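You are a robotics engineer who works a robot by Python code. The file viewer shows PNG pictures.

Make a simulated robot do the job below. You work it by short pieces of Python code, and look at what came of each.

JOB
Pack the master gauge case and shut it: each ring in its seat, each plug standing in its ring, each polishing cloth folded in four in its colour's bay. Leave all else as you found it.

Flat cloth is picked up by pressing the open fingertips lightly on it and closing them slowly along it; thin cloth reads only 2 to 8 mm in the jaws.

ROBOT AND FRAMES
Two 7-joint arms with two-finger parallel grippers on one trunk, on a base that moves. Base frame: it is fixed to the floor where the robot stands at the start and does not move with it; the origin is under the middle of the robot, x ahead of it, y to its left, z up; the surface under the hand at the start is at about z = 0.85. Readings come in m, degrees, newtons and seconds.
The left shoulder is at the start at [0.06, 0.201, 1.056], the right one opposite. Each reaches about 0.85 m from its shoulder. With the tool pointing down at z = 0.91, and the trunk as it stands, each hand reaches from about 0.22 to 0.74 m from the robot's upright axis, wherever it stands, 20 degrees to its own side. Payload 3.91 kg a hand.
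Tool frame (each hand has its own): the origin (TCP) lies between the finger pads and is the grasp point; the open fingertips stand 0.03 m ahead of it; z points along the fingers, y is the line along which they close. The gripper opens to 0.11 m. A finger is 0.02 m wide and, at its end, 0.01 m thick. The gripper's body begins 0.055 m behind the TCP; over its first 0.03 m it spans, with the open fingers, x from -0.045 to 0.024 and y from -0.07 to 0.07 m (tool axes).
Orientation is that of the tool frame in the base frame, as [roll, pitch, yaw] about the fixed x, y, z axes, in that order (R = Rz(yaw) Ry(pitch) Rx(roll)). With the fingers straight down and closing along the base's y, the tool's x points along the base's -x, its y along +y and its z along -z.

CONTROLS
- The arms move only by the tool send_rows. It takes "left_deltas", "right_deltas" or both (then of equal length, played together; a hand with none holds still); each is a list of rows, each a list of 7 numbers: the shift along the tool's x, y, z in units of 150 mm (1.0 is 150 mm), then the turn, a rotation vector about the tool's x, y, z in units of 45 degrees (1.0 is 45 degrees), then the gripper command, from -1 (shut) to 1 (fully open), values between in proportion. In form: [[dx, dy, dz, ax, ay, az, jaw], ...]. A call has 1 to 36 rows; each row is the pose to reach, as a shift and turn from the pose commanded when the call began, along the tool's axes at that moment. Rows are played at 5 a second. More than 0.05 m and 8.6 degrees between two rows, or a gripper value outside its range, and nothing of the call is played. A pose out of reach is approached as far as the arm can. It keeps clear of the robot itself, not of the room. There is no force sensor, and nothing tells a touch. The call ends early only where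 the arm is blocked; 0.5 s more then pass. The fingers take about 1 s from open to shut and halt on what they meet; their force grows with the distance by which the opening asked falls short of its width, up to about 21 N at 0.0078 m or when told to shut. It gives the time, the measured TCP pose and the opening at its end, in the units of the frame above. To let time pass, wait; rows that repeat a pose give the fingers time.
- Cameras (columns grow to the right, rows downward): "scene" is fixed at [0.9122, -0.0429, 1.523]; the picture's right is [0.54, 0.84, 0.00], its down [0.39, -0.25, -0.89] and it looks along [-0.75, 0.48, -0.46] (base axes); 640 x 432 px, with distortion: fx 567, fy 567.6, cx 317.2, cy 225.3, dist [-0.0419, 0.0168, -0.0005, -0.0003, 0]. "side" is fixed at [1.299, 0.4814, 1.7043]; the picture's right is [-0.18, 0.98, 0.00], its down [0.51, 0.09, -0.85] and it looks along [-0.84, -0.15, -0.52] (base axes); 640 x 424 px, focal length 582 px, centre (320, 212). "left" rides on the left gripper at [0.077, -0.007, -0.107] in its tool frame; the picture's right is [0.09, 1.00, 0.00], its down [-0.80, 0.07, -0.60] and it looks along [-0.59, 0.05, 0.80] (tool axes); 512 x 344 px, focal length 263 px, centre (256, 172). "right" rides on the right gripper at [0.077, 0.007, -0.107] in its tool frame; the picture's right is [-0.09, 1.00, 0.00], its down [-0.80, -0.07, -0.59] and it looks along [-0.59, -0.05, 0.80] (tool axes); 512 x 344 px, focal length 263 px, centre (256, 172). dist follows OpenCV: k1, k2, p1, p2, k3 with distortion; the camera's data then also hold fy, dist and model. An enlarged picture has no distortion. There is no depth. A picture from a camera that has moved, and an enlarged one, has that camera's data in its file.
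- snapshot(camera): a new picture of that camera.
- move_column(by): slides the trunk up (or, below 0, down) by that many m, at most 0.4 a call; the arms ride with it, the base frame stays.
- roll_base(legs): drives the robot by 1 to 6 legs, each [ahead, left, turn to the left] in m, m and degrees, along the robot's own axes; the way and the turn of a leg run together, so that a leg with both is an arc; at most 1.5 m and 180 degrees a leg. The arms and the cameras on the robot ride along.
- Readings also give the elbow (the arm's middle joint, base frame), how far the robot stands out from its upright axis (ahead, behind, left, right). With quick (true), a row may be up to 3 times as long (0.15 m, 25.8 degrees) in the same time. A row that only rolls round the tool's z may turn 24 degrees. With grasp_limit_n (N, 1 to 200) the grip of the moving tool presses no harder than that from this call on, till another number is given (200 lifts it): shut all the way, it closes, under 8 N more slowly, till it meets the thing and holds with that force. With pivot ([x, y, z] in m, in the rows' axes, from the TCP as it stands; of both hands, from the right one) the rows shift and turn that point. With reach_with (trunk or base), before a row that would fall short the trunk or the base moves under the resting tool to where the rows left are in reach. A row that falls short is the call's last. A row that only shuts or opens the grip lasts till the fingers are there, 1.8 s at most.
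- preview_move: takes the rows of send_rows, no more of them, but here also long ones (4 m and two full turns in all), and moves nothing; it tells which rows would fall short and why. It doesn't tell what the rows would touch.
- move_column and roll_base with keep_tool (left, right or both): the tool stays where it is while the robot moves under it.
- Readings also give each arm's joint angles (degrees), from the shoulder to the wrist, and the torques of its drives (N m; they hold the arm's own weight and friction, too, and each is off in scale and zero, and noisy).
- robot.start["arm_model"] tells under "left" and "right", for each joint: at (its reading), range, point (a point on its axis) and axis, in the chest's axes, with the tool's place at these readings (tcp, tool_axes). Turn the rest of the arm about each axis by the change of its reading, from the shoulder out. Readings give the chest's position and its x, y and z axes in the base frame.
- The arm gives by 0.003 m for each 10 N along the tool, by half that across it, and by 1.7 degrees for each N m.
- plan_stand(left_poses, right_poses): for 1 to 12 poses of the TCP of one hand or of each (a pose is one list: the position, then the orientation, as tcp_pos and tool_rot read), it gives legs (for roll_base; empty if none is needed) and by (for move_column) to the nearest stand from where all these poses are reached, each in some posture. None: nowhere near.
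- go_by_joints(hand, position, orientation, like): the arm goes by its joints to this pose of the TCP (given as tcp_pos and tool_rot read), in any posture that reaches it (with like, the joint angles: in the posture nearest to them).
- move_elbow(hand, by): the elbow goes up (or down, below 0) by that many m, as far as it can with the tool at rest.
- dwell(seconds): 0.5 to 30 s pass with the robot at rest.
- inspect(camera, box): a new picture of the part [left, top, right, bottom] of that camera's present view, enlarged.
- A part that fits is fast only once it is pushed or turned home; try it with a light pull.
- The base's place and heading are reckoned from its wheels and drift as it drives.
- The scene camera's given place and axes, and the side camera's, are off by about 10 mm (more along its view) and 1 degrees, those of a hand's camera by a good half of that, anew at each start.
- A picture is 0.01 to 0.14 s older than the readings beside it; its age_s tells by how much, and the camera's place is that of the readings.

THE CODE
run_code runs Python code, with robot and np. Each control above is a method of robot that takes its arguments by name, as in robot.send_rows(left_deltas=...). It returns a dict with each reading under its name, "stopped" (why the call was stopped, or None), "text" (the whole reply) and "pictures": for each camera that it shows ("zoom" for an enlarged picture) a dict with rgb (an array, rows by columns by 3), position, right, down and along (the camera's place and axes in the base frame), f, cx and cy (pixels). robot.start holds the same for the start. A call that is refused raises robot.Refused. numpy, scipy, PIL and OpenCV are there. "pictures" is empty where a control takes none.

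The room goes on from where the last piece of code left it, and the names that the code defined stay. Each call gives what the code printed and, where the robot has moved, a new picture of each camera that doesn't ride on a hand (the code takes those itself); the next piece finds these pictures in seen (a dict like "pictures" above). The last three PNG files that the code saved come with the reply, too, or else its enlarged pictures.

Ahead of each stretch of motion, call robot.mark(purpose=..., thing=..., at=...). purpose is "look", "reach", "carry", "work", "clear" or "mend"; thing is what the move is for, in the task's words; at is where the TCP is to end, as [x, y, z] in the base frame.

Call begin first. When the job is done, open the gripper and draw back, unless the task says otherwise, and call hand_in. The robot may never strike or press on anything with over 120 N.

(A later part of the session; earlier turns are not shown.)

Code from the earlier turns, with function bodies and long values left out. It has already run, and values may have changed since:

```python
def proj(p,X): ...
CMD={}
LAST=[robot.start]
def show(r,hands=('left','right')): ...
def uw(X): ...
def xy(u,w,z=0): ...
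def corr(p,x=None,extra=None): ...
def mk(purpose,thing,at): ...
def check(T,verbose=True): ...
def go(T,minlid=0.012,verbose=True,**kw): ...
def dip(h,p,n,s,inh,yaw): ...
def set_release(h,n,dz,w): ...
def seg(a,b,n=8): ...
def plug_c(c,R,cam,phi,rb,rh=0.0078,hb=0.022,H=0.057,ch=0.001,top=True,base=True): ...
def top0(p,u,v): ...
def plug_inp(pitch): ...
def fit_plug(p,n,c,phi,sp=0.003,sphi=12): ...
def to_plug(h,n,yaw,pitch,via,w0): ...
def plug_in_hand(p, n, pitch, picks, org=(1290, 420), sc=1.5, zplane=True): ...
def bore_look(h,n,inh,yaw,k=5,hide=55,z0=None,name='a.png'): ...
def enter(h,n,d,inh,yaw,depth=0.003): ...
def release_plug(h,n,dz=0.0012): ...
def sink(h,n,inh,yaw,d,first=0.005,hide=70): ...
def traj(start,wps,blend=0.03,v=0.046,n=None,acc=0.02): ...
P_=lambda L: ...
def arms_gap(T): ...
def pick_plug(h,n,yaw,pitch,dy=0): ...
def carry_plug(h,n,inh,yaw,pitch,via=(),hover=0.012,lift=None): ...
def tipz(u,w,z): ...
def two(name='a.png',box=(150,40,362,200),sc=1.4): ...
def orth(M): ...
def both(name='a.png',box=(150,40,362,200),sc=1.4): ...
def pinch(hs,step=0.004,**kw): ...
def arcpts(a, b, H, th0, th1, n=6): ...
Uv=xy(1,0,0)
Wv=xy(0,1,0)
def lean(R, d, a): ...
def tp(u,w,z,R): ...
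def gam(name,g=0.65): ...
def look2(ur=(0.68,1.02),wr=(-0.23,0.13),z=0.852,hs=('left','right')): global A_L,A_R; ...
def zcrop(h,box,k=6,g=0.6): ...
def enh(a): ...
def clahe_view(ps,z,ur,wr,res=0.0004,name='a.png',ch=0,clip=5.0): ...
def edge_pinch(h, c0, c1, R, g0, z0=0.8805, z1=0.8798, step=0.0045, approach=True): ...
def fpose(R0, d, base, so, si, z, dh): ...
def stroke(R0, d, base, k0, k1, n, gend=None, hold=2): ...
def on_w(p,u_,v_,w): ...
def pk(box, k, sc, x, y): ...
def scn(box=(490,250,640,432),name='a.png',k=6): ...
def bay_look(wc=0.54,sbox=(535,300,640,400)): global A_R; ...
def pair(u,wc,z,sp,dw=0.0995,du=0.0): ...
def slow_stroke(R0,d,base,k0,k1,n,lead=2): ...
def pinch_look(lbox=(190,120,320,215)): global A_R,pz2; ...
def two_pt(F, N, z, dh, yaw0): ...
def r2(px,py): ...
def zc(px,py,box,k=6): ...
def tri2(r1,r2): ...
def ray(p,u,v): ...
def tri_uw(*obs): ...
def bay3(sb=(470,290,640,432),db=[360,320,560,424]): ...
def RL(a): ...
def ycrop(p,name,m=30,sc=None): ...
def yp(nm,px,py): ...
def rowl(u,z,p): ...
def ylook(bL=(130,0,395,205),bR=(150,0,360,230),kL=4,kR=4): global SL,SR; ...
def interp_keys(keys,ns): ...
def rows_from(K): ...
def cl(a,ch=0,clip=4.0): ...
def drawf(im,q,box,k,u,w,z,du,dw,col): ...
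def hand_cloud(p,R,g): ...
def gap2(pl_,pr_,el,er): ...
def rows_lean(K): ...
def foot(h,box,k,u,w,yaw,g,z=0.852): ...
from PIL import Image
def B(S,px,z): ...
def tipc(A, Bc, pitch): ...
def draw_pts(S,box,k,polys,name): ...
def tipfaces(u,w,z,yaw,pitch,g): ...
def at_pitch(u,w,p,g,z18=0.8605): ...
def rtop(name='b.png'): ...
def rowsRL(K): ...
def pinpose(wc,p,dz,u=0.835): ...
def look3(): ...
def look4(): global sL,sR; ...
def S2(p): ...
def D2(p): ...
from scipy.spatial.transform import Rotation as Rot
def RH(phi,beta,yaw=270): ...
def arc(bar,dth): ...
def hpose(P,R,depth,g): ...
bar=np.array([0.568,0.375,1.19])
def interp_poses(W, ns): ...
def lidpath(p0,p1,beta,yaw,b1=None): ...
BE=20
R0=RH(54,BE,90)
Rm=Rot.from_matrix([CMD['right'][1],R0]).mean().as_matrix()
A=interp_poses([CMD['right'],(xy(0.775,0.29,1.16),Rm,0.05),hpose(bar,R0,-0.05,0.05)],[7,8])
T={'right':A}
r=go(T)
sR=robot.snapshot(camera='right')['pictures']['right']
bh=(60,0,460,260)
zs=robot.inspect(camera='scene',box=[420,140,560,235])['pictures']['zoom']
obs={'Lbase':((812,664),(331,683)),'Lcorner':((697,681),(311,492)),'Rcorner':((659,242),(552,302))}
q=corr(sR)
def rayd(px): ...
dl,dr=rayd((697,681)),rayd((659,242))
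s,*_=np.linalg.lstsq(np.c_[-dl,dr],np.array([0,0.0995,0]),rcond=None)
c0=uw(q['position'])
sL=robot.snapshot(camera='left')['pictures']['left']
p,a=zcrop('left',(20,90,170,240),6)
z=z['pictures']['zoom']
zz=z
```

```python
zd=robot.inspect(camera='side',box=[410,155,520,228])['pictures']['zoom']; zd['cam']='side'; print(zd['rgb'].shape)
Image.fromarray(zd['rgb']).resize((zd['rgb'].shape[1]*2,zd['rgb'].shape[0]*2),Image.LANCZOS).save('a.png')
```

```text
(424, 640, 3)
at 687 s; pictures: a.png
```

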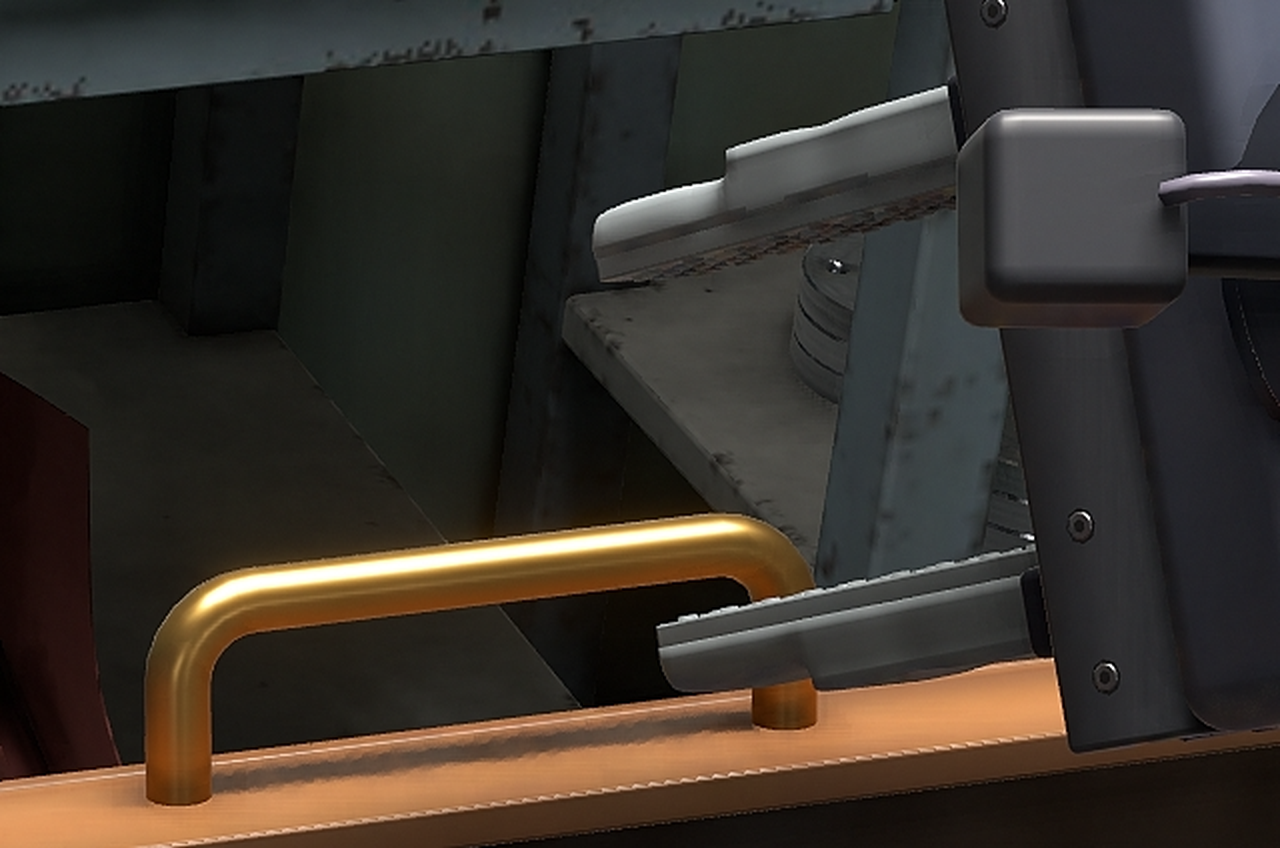

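```python
P0=np.array(r['right_tcp_pos']); Rn=Rot.from_euler('xyz',r['right_tool_rot'],degrees=True).as_matrix()
tipsc=[P0+Rn@np.array([0.0085,s*0.0255,0.03]) for s in (-1,1)]
tipsc.sort(key=lambda X:-X[2]); print([np.round(uw(X),4) for X in tipsc])
seen_={'scene':[(407,350),(546,612)],'side':[(600,276),(657,628)]}
off={}
for S in (zz,zd):
    pr=np.array([np.array(proj(corr(S),X)).ravel()[:2] for X in tipsc])
    ob=np.array(seen_[S['cam']])/2-0.25
    print(S['cam'],np.round(pr,1),np.round(ob-pr,1)); off[S['cam']]=(ob-pr).mean(0)
prR=np.array([np.array(proj(corr(sR),X)).ravel()[:2] for X in tipsc]); obR=np.array([zc(487,410,bh,3),zc(768,386,bh,3)]); print('right',np.round(obR-prR,1)); offR=(obR-prR).mean(0)
for nm,a,b,c_ in (('Lcorner',(697,681),(217,716),(178,611)),('Rcorner',(659,242),(411,553),(785,537))):
    o1=(zz,np.array(b)/2-0.25-off['scene']); o2=(zd,np.array(c_)/2-0.25-off['side']); o3=(sR,np.array(zc(*a,bh,3))-offR)
    print(nm,tri_uw(o1,o2)[0].round(4),tri_uw(o1,o3)[0].round(4),tri_uw(o1,o2,o3))
```

```text
[array([0.5948, 0.3847, 1.2373]), array([0.6249, 0.3846, 1.1962])]
scene [[280.  215.4]
 [342.8 334.8]] [[-76.7 -40.7]
 [-70.1 -29. ]]
side [[344.3 200.7]
 [369.9 374.2]] [[-44.6 -63. ]
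 [-41.7 -60.5]]
right [[ 2.2 -0.7]
 [ 0.1 -0.2]]
Lcorner [0.5858 0.3281 1.183 ] [0.5852 0.3282 1.1838] (array([0.5854, 0.3282, 1.1833]), [array([-0.6,  0. ]), array([-0.1, -2.9]), array([-1.5,  0.1])])
Rcorner [0.588  0.4243 1.1836] [0.5872 0.4265 1.1826] (array([0.5873, 0.4257, 1.1831]), [array([-1. , -1.7]), array([2.5, 1.2]), array([-0.5, -1. ])])
at 687 s; pictures: none, as the robot has not moved
```

```python
bar=np.array([0.586,0.377,1.183])
mk('reach','lid of the gauge case',hpose(bar,R0,0.016,0)[0])
A=interp_poses([CMD['right'],hpose(bar+[0,0,0.001],R0,-0.024,0.026),hpose(bar+[0,0,0.001],R0,-0.010,0.021)],[3,2])
LID_OPEN=False
r=go({'right':A})
sR=robot.snapshot(camera='right')['pictures']['right']; sR['cam']='right'
bh2=(160,30,350,230)
p,a=zcrop('right',bh2,5); Image.fromarray(a).save('a.png')
z=robot.inspect(camera='scene',box=[430,130,550,211])['pictures']['zoom']; Image.fromarray(z['rgb']).resize((1280,870),Image.LANCZOS).save('b.png')
P0=np.array(r['right_tcp_pos']); Rn=Rot.from_euler('xyz',r['right_tool_rot'],degrees=True).as_matrix()
print('bar in tool',np.round(Rn.T@(xy(*bar)-P0),4))
```

```text
right end q [ -1.  34. -52.  53.  66.  70.  28.] margins [128.  84.  95.  48.  98.  42. 143.] lid 9.000 elbow [1.   0.25 1.32] maxstep 2
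5 rows: every row is in reach
t=689.4 stopped=None
 right pos [0.4256, 0.5922, 1.2055] rot [124.2, -11.7, -51.4] gap 0.0205 err_mm [ 0.4 -0.9 -0.6] 0.2deg q [-1.3, 34.4, -52.9, 52.9, 66.7, 71.0, 27.0]
bar in tool [-0.0012 -0.0004  0.0399]
at 689 s; pictures: scene, side, a.png, b.png
```

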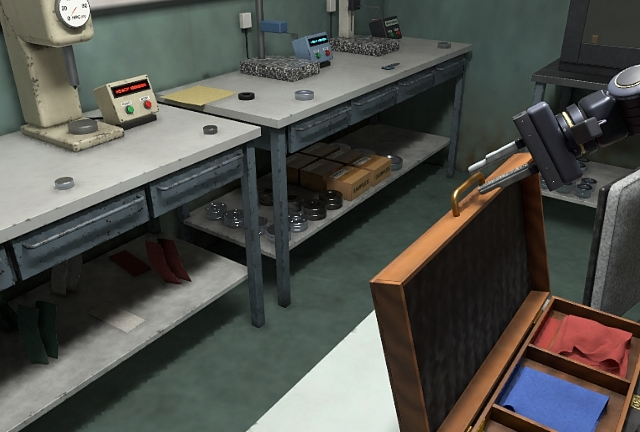

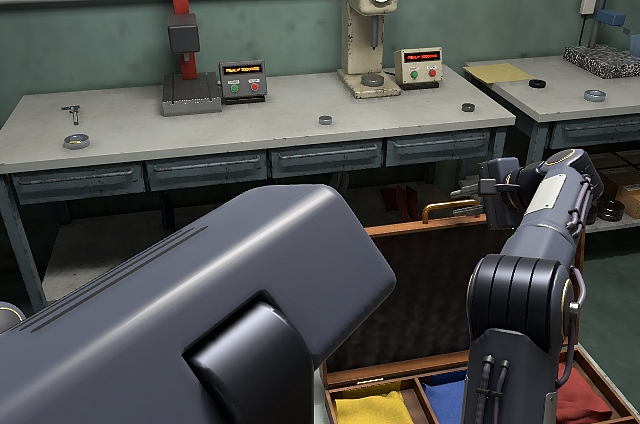

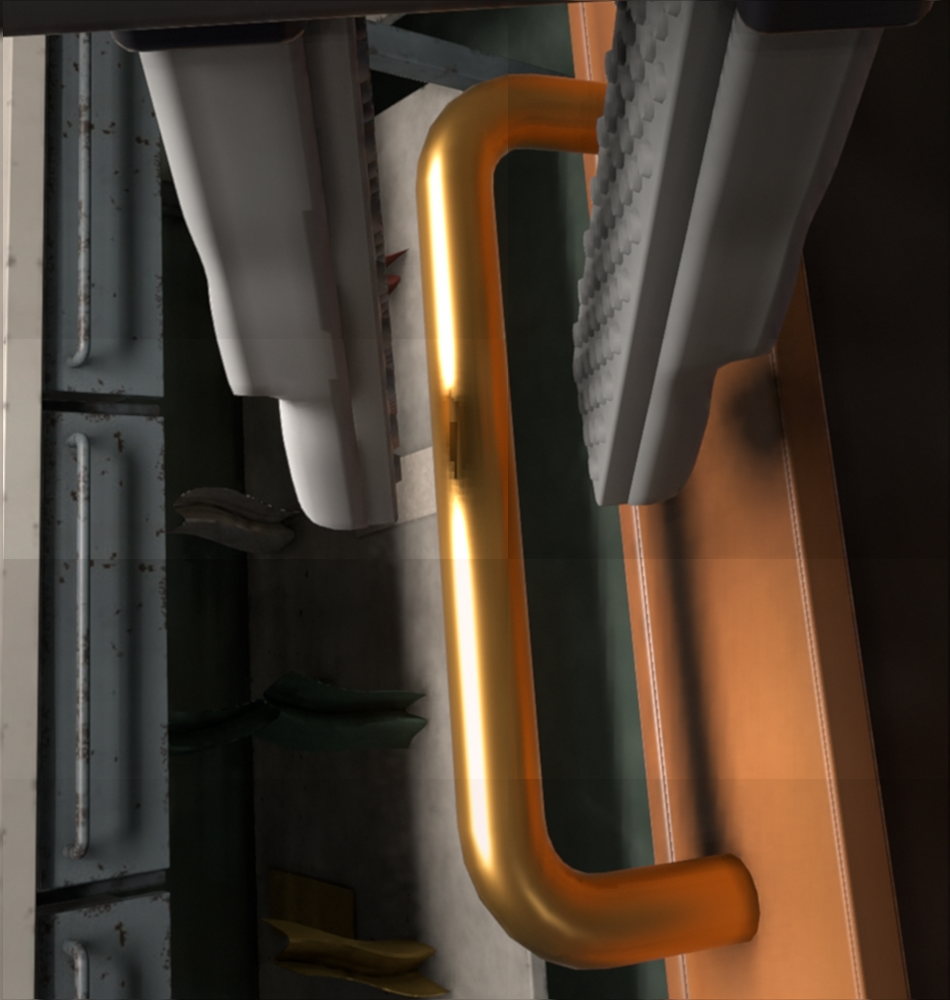

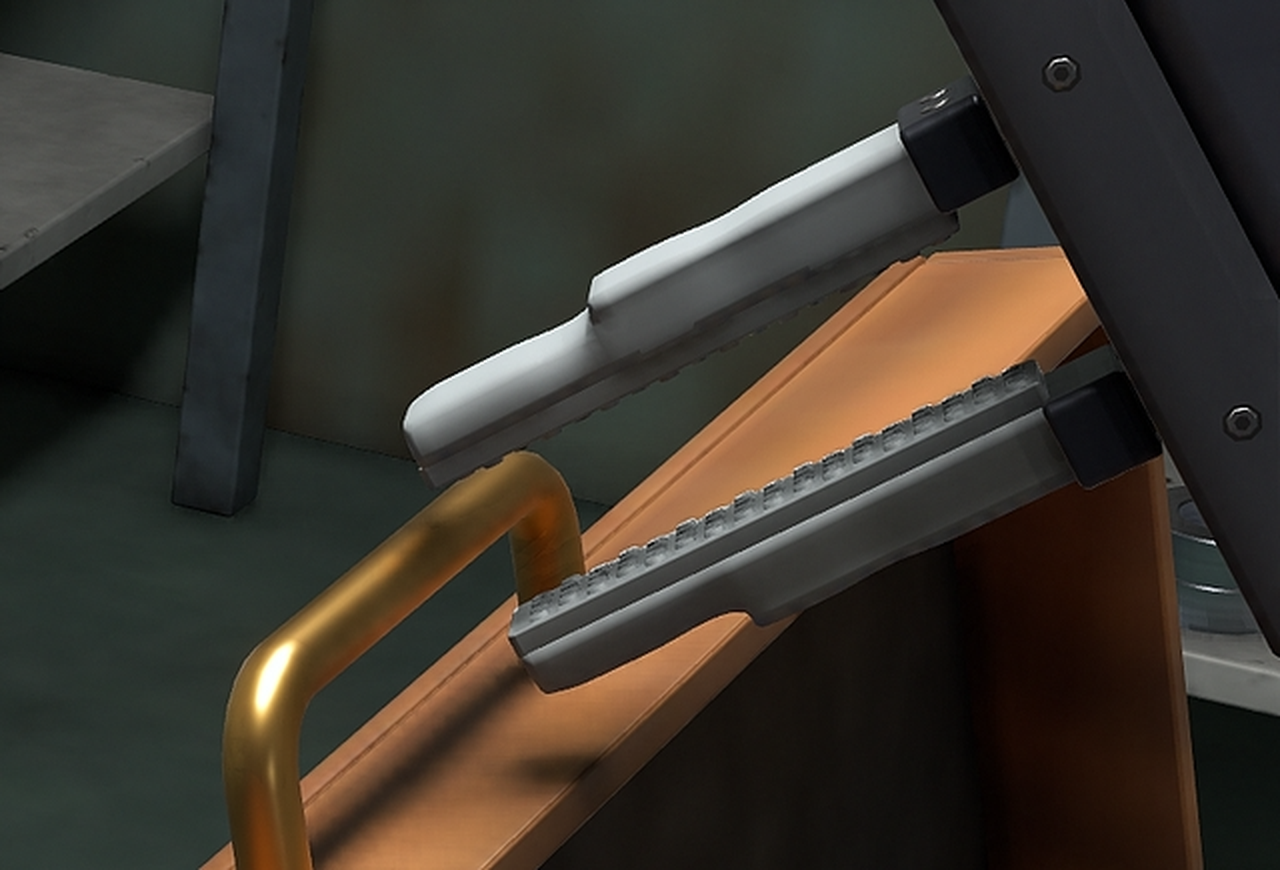

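```python
bar=np.array([0.585,0.377,1.1845])
A=interp_poses([CMD['right'],hpose(bar+[0,0,0.0005],R0,0.016,0.021)],[4])
A+=[hpose(bar+[0,0,0.0005],R0,0.016,g) for g in (0.014,0.007,0.0)]
r=go({'right':A},grasp_limit_n=10)
p,a=zcrop('right',bh2,5); Image.fromarray(a).save('a.png')
z=robot.inspect(camera='scene',box=[430,130,550,211])['pictures']['zoom']; Image.fromarray(z['rgb']).resize((1280,870),Image.LANCZOS).save('b.png')
tq0=np.array(r['right_joint torques']); print(tq0)
```

```text
right end q [ -1.  38. -52.  51.  68.  69.  28.] margins [128.  80.  94.  49.  96.  45. 144.] lid 9.000 elbow [0.99 0.25 1.31] maxstep 1
7 rows: every row is in reach
t=692.0 stopped=None
 right pos [0.4103, 0.5781, 1.1926] rot [124.5, -11.9, -51.5] gap 0.0102 err_mm [ 1.   1.  -0.1] 0.4deg q [-0.6, 37.3, -51.7, 50.8, 67.5, 69.4, 28.2]
[ -6.44 -13.96  -0.11  -7.73   1.58  -0.85  -0.13]
at 692 s; pictures: scene, side, a.png, b.png
```

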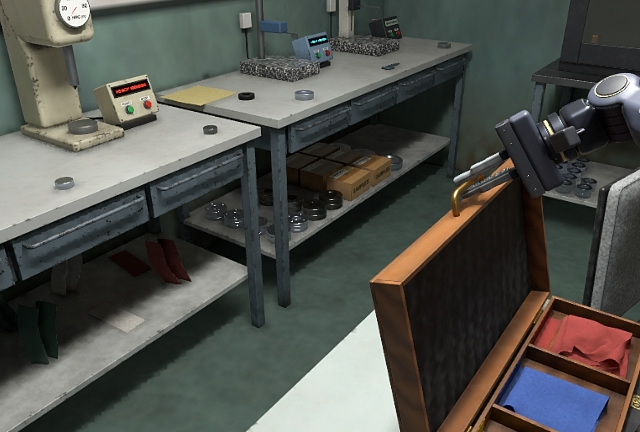

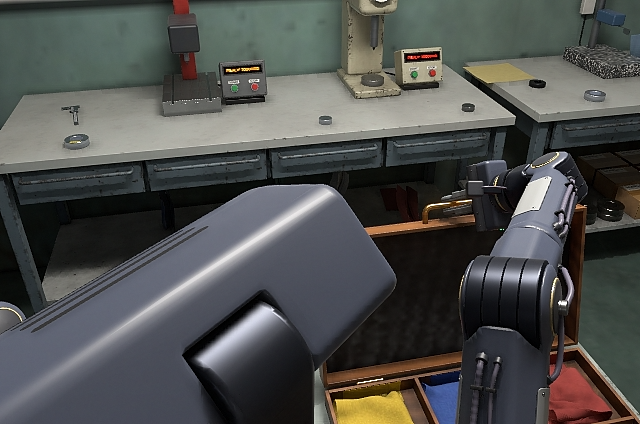

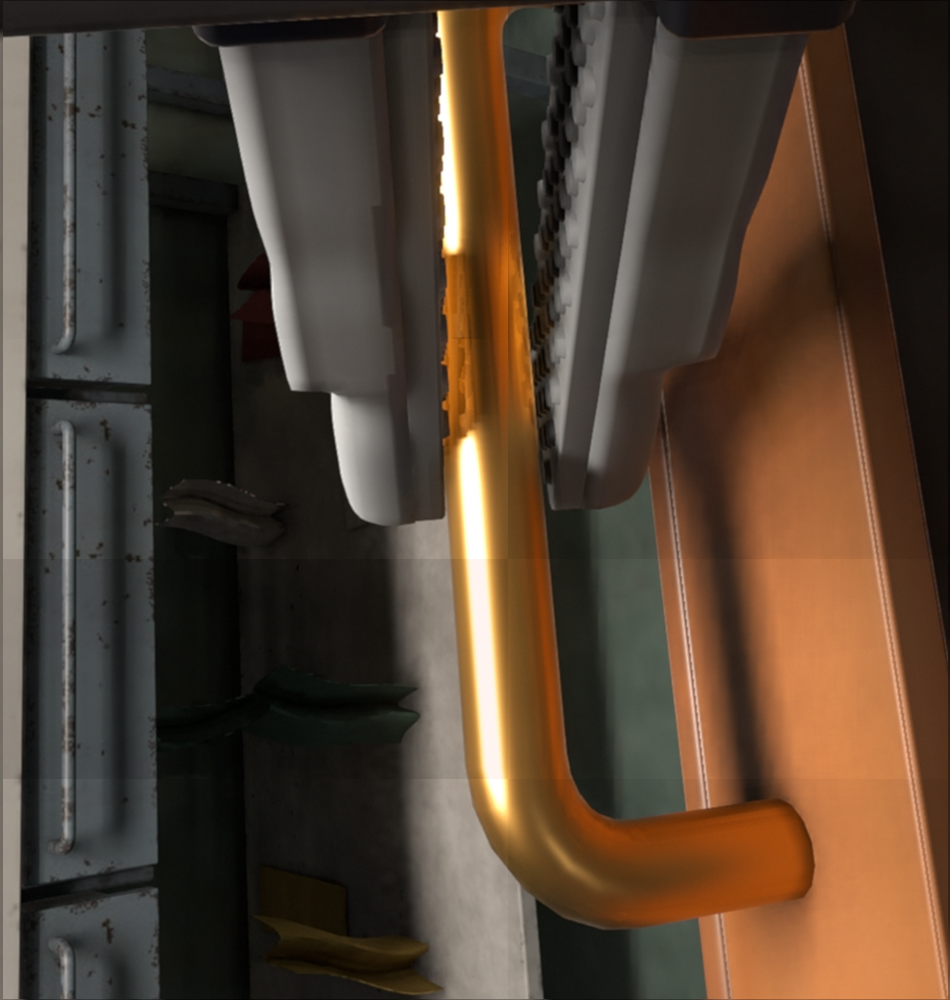

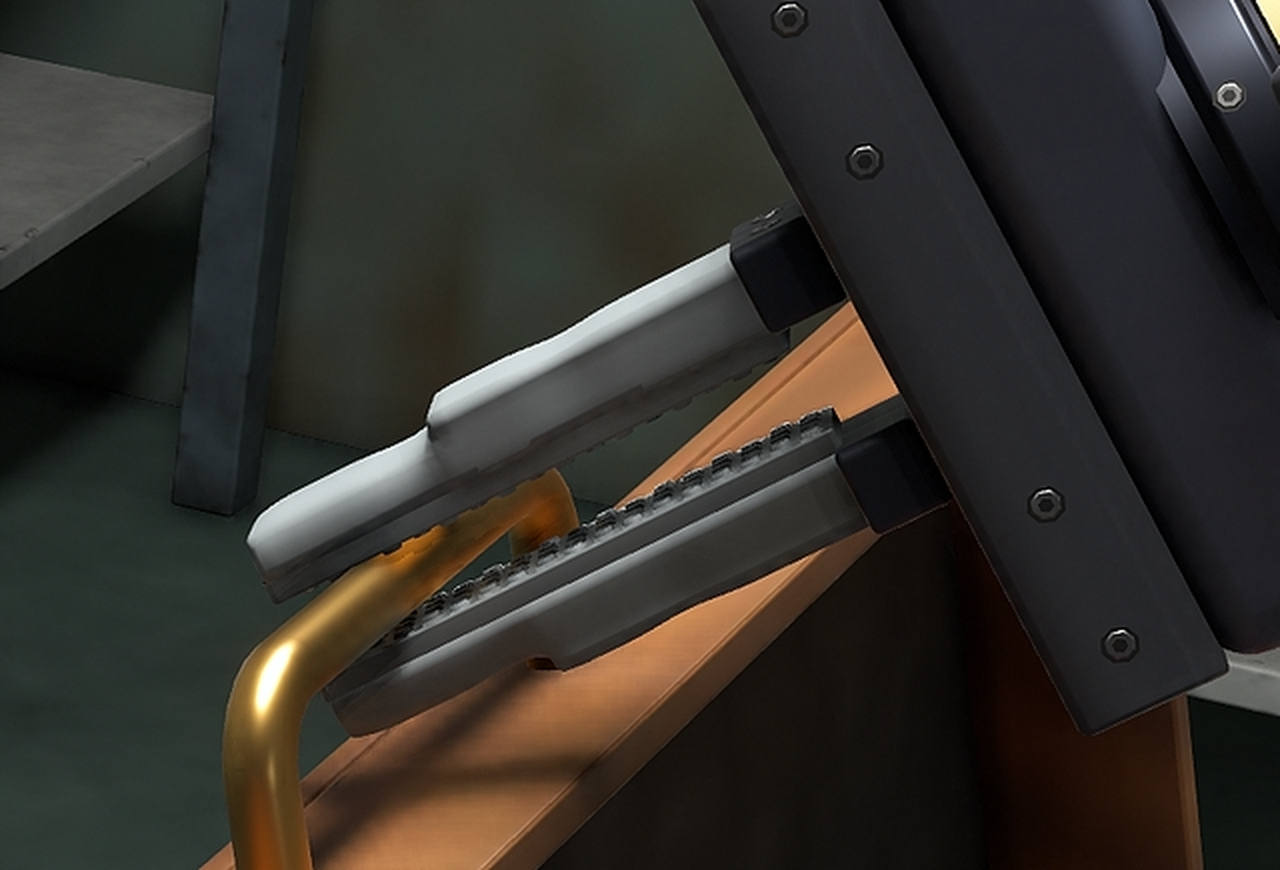

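```python
HG=np.array([0.682,0.8855]); r0=np.hypot(bar[0]-HG[0],bar[2]-HG[1]); a0=np.degrees(np.arctan2(bar[2]-HG[1],bar[0]-HG[0])); print(r0,a0)
def lp(d,g=0,dr=0.002,depth=0.016):
    rr=r0+dr*d/104; a=np.radians(a0-d)
    return hpose(np.array([HG[0]+rr*np.cos(a),bar[1],HG[1]+rr*np.sin(a)]),RH(54-8*d/104,BE,90),depth,g)
mk('work','lid of the gauge case',lp(104)[0])
ds=[1.2,3.5,7,11,15.5,20,24.5,29,33.5,38,42.5,47,51,54,55]
ok,o=check({'right':[lp(d) for d in ds+list(np.arange(59,105,4.5))]})
r=go({'right':[lp(d) for d in ds]},verbose=False)
p,a=zcrop('right',bh2,5); Image.fromarray(a).save('a.png')
z=robot.inspect(camera='scene',box=[400,150,640,432])['pictures']['zoom']; Image.fromarray(z['rgb']).resize((1280,870),Image.LANCZOS).save('b.png')
print(np.array(r['right_joint torques']))
```

```text
0.3143405796266211 107.97382574485036
right end q [ -39.  -38. -100.  125.    6.   36.   -0.] margins [ 90.  46.  47.  27.  97.  46. 144.] lid 9.000 elbow [1.36 0.37 1.26] maxstep 7
26 rows: every row is in reach
t=695.4 stopped=None
 right pos [0.6773, 0.6835, 1.1476] rot [128.0, -13.1, -52.1] gap 0.0102 err_mm [ 2.6 -0.9  1.8] 0.6deg q [-22.0, -18.3, -55.9, 104.0, 21.8, 55.1, 25.9]
[ 0.08  3.34  3.06 -6.17  0.17 -1.03 -0.17]
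at 695 s; pictures: scene, side, a.png, b.png
```

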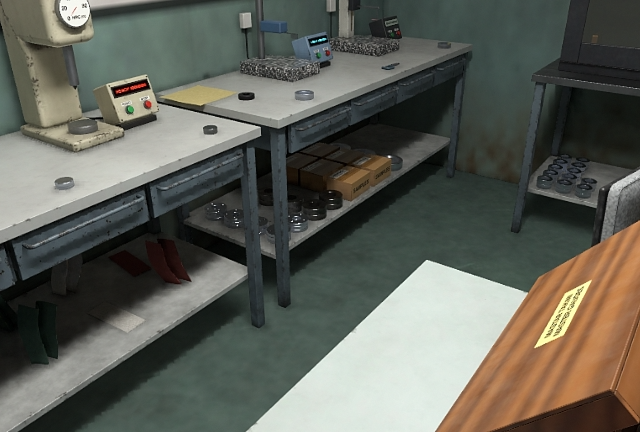

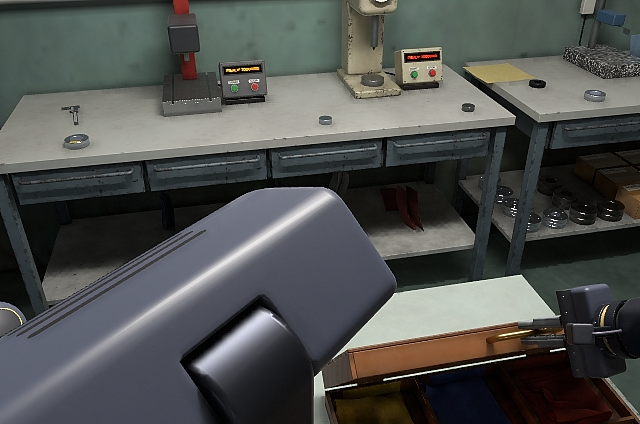

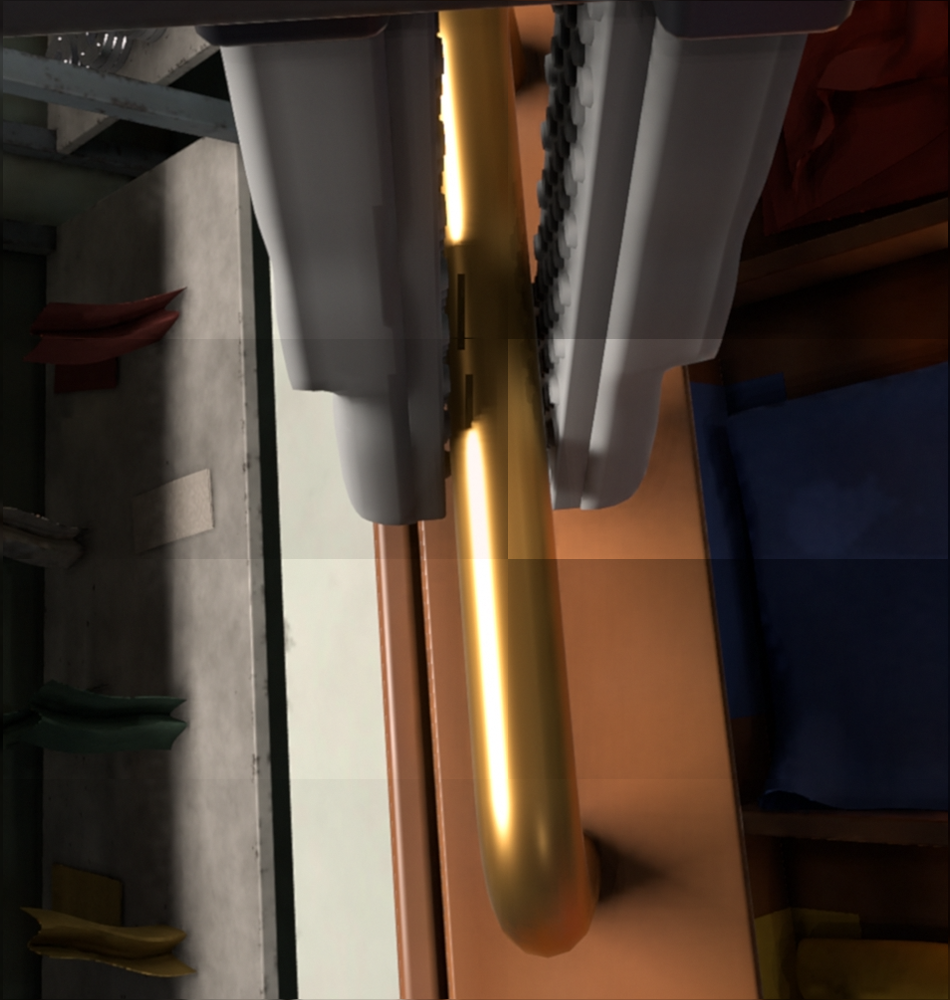

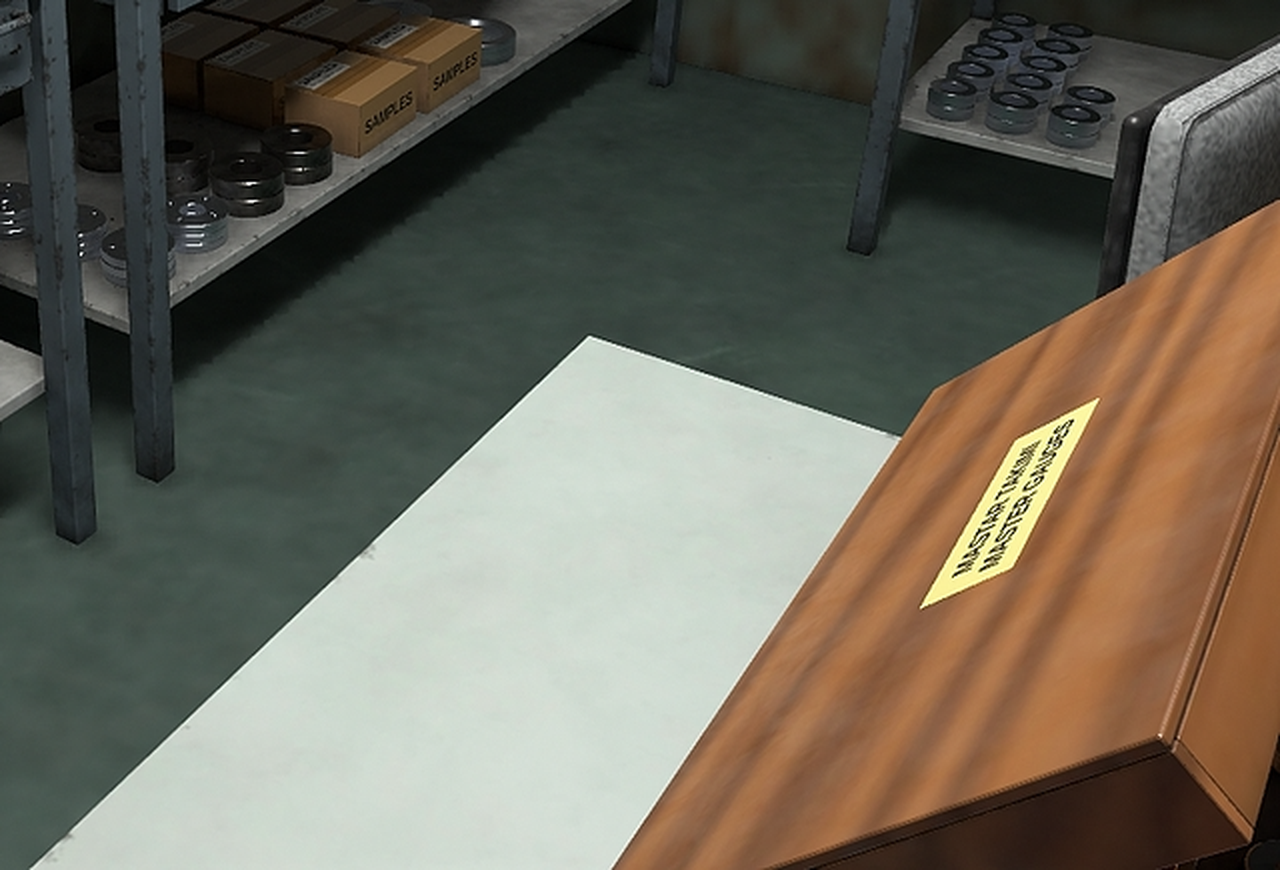

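```python
ds=[56.5,59.5,63.5,68,72.5,77,81.5,86,90,93.5,96,97.5,98]
r=go({'right':[lp(d,dr=0.003) for d in ds]},verbose=False)
def look5():
    global sL
    p,a=zcrop('right',(100,0,420,260),4); Image.fromarray(a).save('a.png')
    p,a=zcrop('left',(135,80,335,190),6); Image.fromarray(a).save('b.png')
    sL=robot.snapshot(camera='left')['pictures']['left']; sL['cam']='left'
look5()
print(np.array(r['right_joint torques']))
```

```text
t=698.2 stopped=None
 right pos [0.791, 0.7273, 0.9511] rot [131.6, -14.0, -52.7] gap 0.0101 err_mm [ 3.2 -2.8  1.6] 0.6deg q [-32.4, -35.2, -91.6, 124.8, 9.0, 40.8, 1.9]
[ 0.44  8.15  5.37 -4.33  0.88 -1.03 -0.11]
at 698 s; pictures: scene, side, a.png, b.png
```

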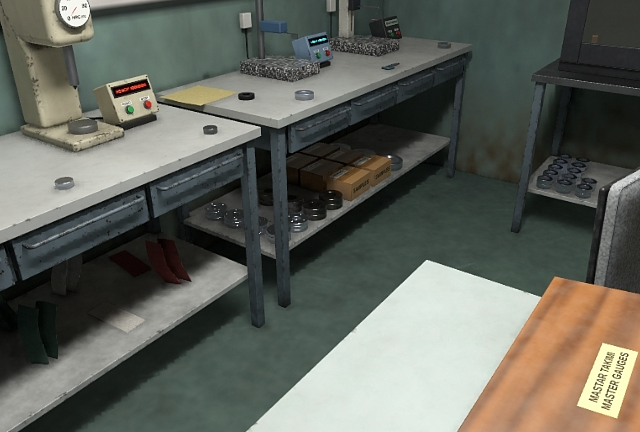

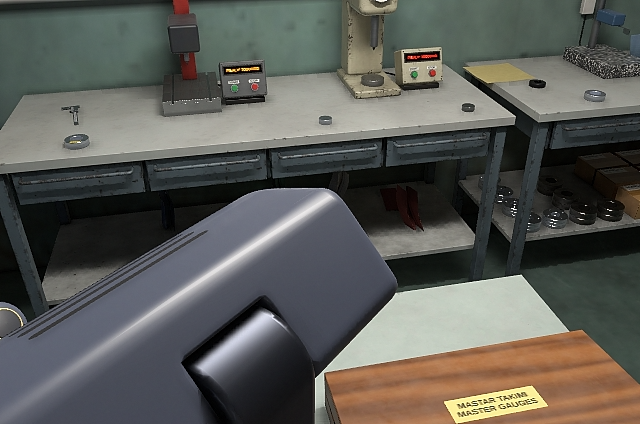

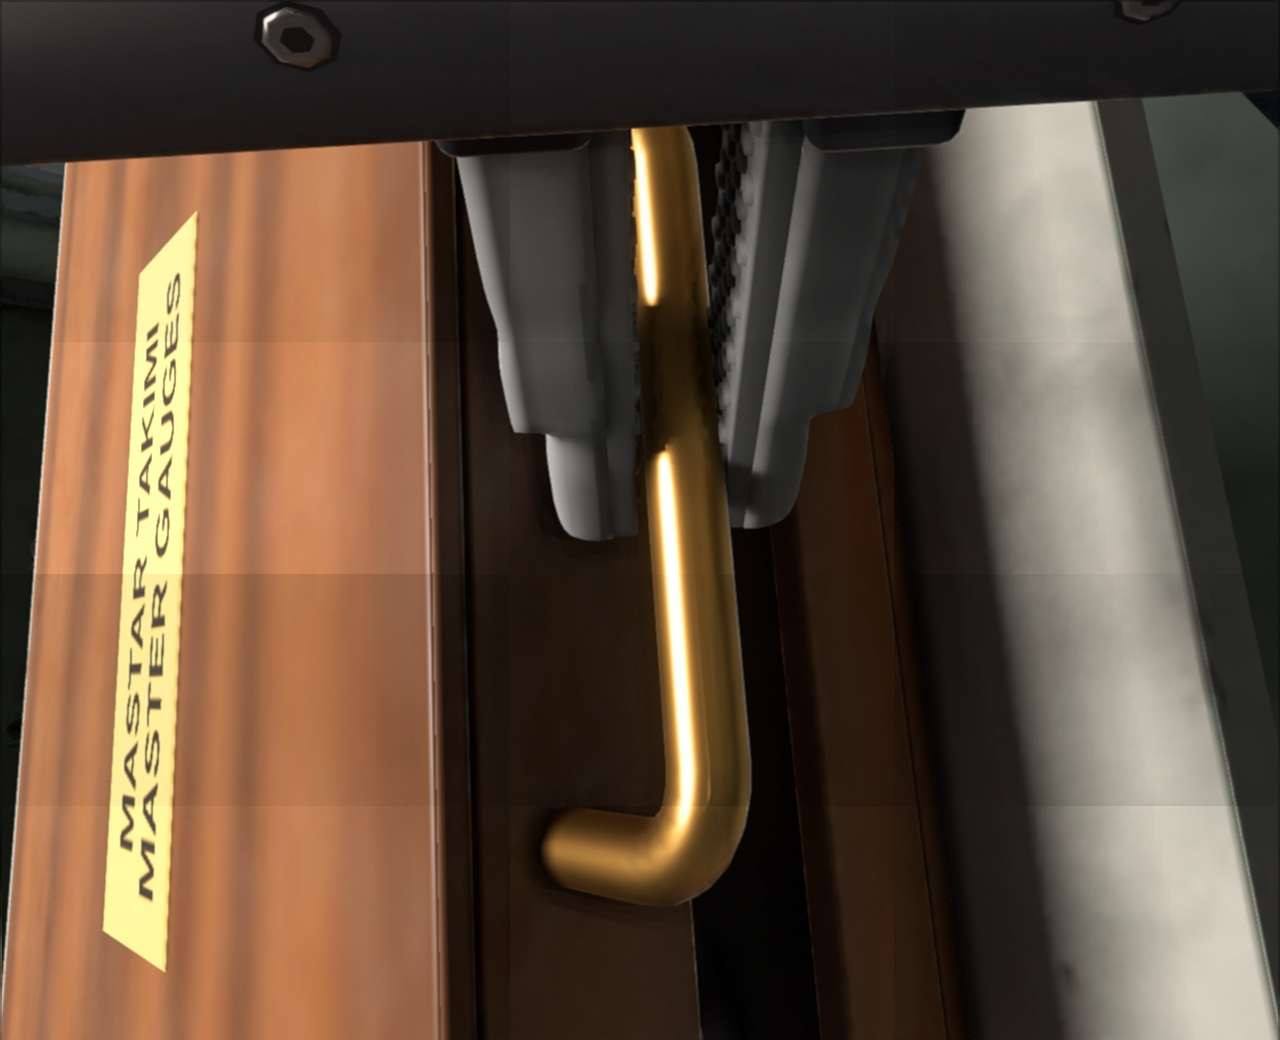

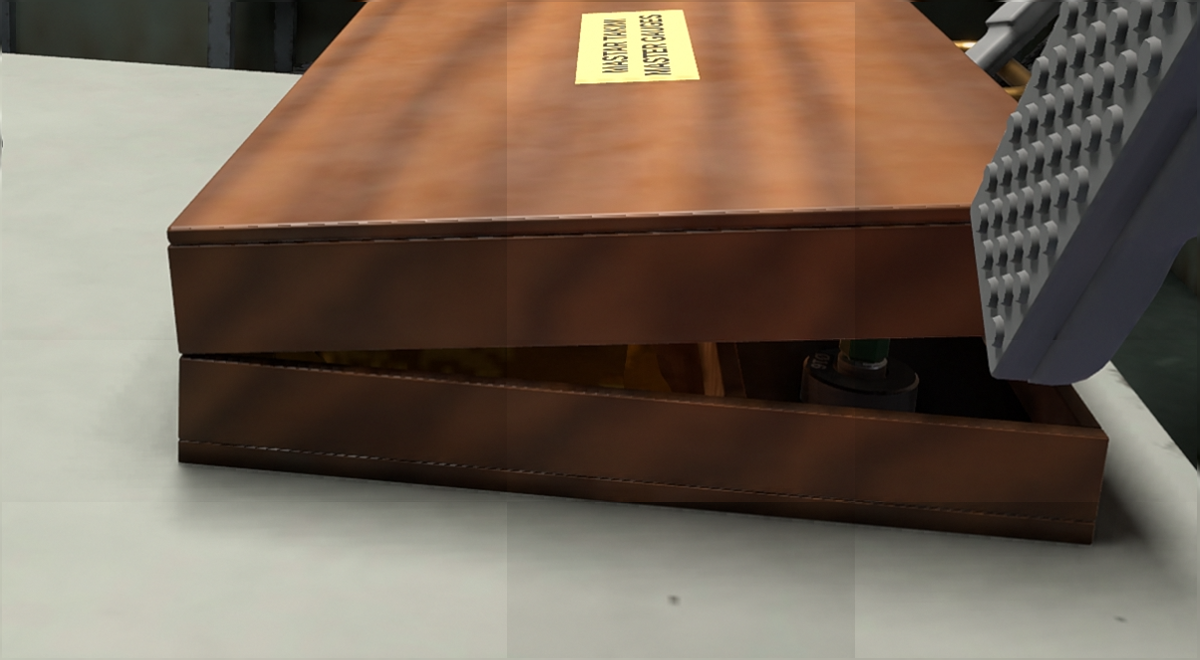

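```python
b7=(135,80,335,190)
E={k:on_w(sL,*zc(*px,b7,6),0.117) for k,px in dict(l0=(180,352),l1=(980,336),b0=(180,357),b1=(1108,438)).items()}
print({k:np.round(v,4) for k,v in E.items()})
ang=lambda a,b: np.degrees(np.arctan2(E[b][2]-E[a][2],E[b][0]-E[a][0]))
rem=ang('l0','l1')-ang('b0','b1'); print('remaining',rem)
dend=98+rem+0.3   # the hand stands 1.6 mm above its aim
ds=[98+(dend-98)*s for s in (0.15,0.35,0.55,0.72,0.85,0.94,1.0)]
r=go({'right':[lp(d,dr=0.0035) for d in ds]},verbose=False)
look5()
print(np.array(r['right_joint torques']))
```

```text
{'l0': array([0.6852, 0.117 , 0.8893]), 'l1': array([0.9257, 0.117 , 0.9148]), 'b0': array([0.6853, 0.117 , 0.8877]), 'b1': array([0.9672, 0.117 , 0.8857])}
remaining 6.450031730452611
Traceback (most recent call last):
  File "code39", line 18, in go
    r=play(T,**kw)
  File "code5", line 72, in play
    if not quiet: show(r,T.keys())
                  ~~~~^^^^^^^^^^^^
  File "code5", line 60, in show
    s+='\n %s pos %s rot %s gap %.4f err_mm %s %.1fdeg q %s'%(h,r[h+'_tcp_pos'],r[h+'_tool_rot'],r[h+'_finger_gap'],np.round(e*1000,1),ang(rpy2R(r[h+'_tool_rot']),CMD[h][1]),r[h+'_joint angles'])
                                                                                                                                       ~~~^^^^^^^^^^^^^^^^^^^^^^^^^^^^^^^^^^^
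  File "code338", line 4, in <lambda>
    ang=lambda a,b: np.degrees(np.arctan2(E[b][2]-E[a][2],E[b][0]-E[a][0]))
                                          ~^^^
TypeError: unhashable type: 'numpy.ndarray'
at 700 s; pictures: scene, side
```

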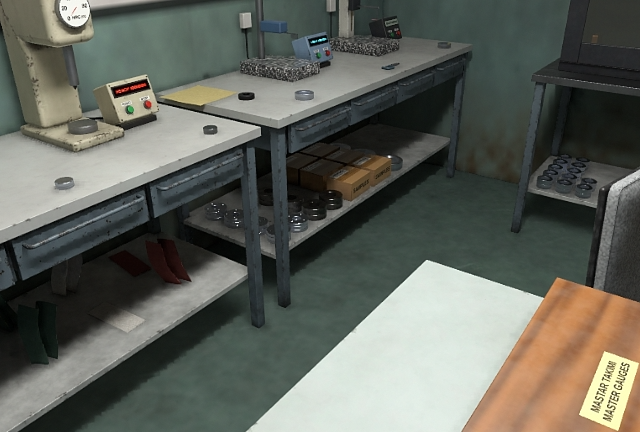

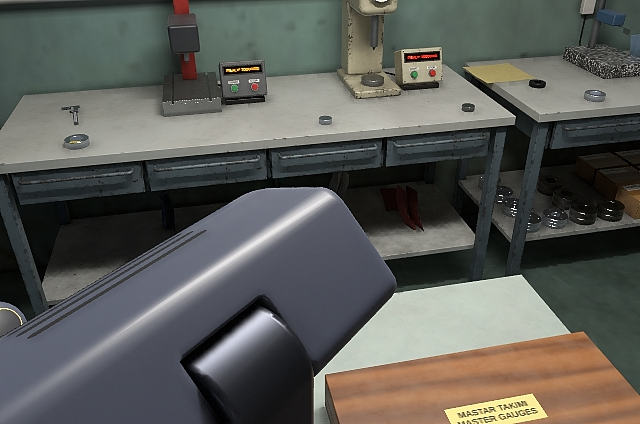

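```python
def ang(R1,R2): return float(np.degrees(Rot.from_matrix(np.array(R1).T@np.array(R2)).magnitude()))
print(np.round(uw(CMD['right'][0]),4),np.round(uw(lp(dend,dr=0.0035)[0]),4))
r=LAST[0]; show(r,['right']); print(r['right_joint torques'])
look5()
```

```text
[1.0088 0.3818 0.9125] [1.0088 0.3818 0.9125]
t=699.9 stopped=None
 right pos [0.7936, 0.7307, 0.915] rot [131.9, -14.2, -53.0] gap 0.0101 err_mm [ 1.3 -1.2  2.5] 0.6deg q [-38.6, -39.4, -100.3, 125.1, 5.4, 36.6, -0.3]
[2.29, 8.64, 2.8, -2.98, -0.09, -0.8, -0.07]
at 700 s; pictures: a.png, b.png
```

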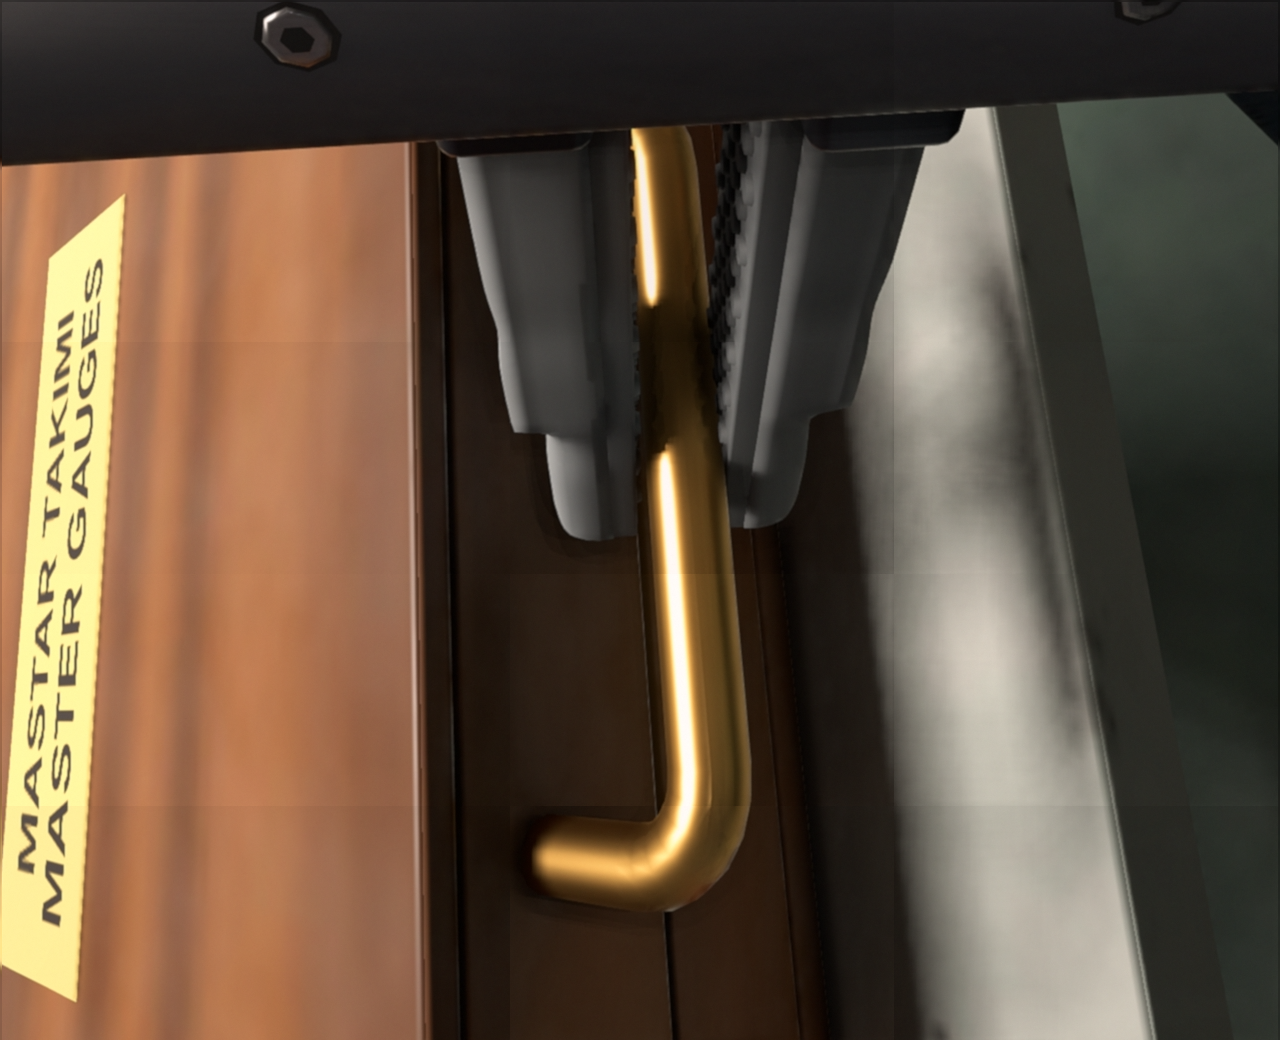

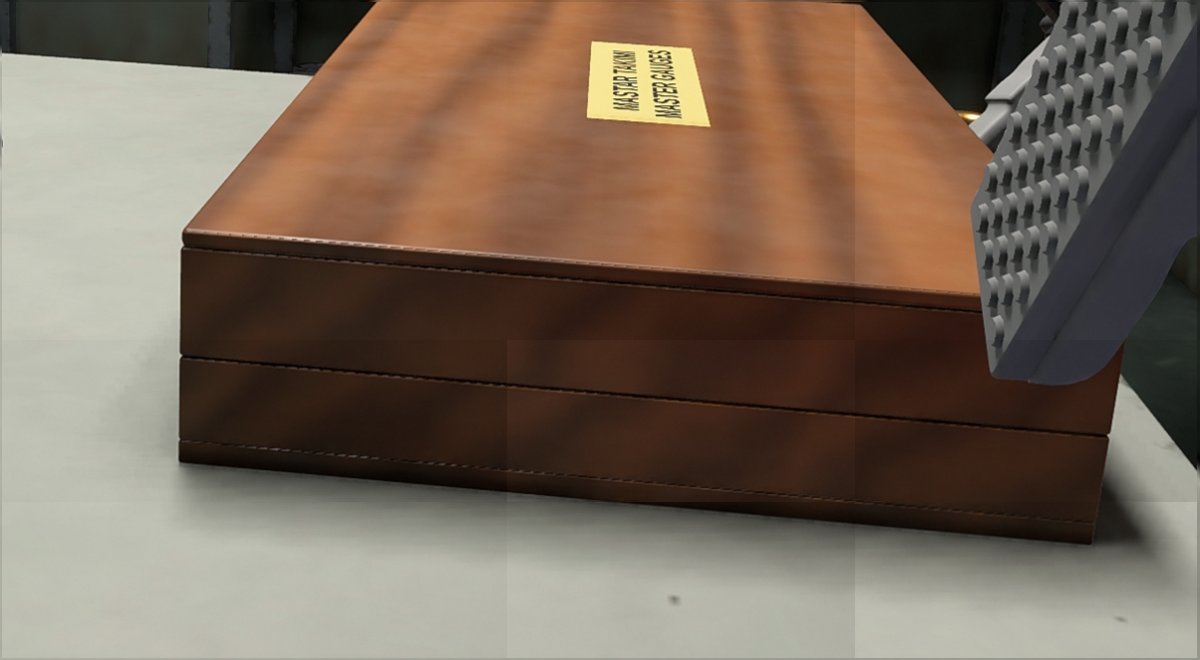

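```python
pe,Re,_=CMD['right']
W=[(pe,Re,0.016),(pe-Re[:,2]*0.012,Re,0.016),(pe-Re[:,2]*0.04,Re,0.02),(xy(1.035,0.43,1.02),RH(36,BE,90),0.07),(xy(1.02,0.44,1.07),RH(30,BE,90),0.11)]
A=[(pe+np.array([0,0,0.001]),Re,0.016)]*2+interp_poses(W,[2,2,4,4])
mk('clear','lid of the gauge case',W[-1][0])
ok,o=check({'right':A})
print(np.round(o['right'][2][::3]))
assert ok
r=go({'right':A},verbose=False,grasp_limit_n=200)
look5()
p,a=zcrop('right',(0,0,512,344),2); Image.fromarray(a).save('a.png')
print(r['left_finger_gap'],r['right_finger_gap'])
```

```text
right end q [-11. -17. -68. 103.  10.  71.  18.] margins [ 90.  45.  46.  27. 153.  44. 154.] lid 9.000 elbow [1.29 0.28 1.35] maxstep 5
14 rows: every row is in reach
[[ -39.  -39. -101.  125.    5.   36.   -0.]
 [ -37.  -39.  -99.  124.    6.   38.   -0.]
 [ -27.  -33.  -92.  121.    8.   48.    1.]
 [ -17.  -22.  -79.  111.   11.   62.    9.]
 [ -11.  -18.  -69.  105.   10.   69.   16.]]
t=703.1 stopped=None
 right pos [0.7821, 0.7886, 1.0714] rot [148.8, -17.3, -57.9] gap 0.1100 err_mm [ 1.2 -1.5  1.4] 0.4deg q [-9.6, -17.1, -66.5, 102.7, 9.4, 71.8, 18.8]
0.0998 0.11
at 703 s; pictures: scene, side, b.png, a.png
```

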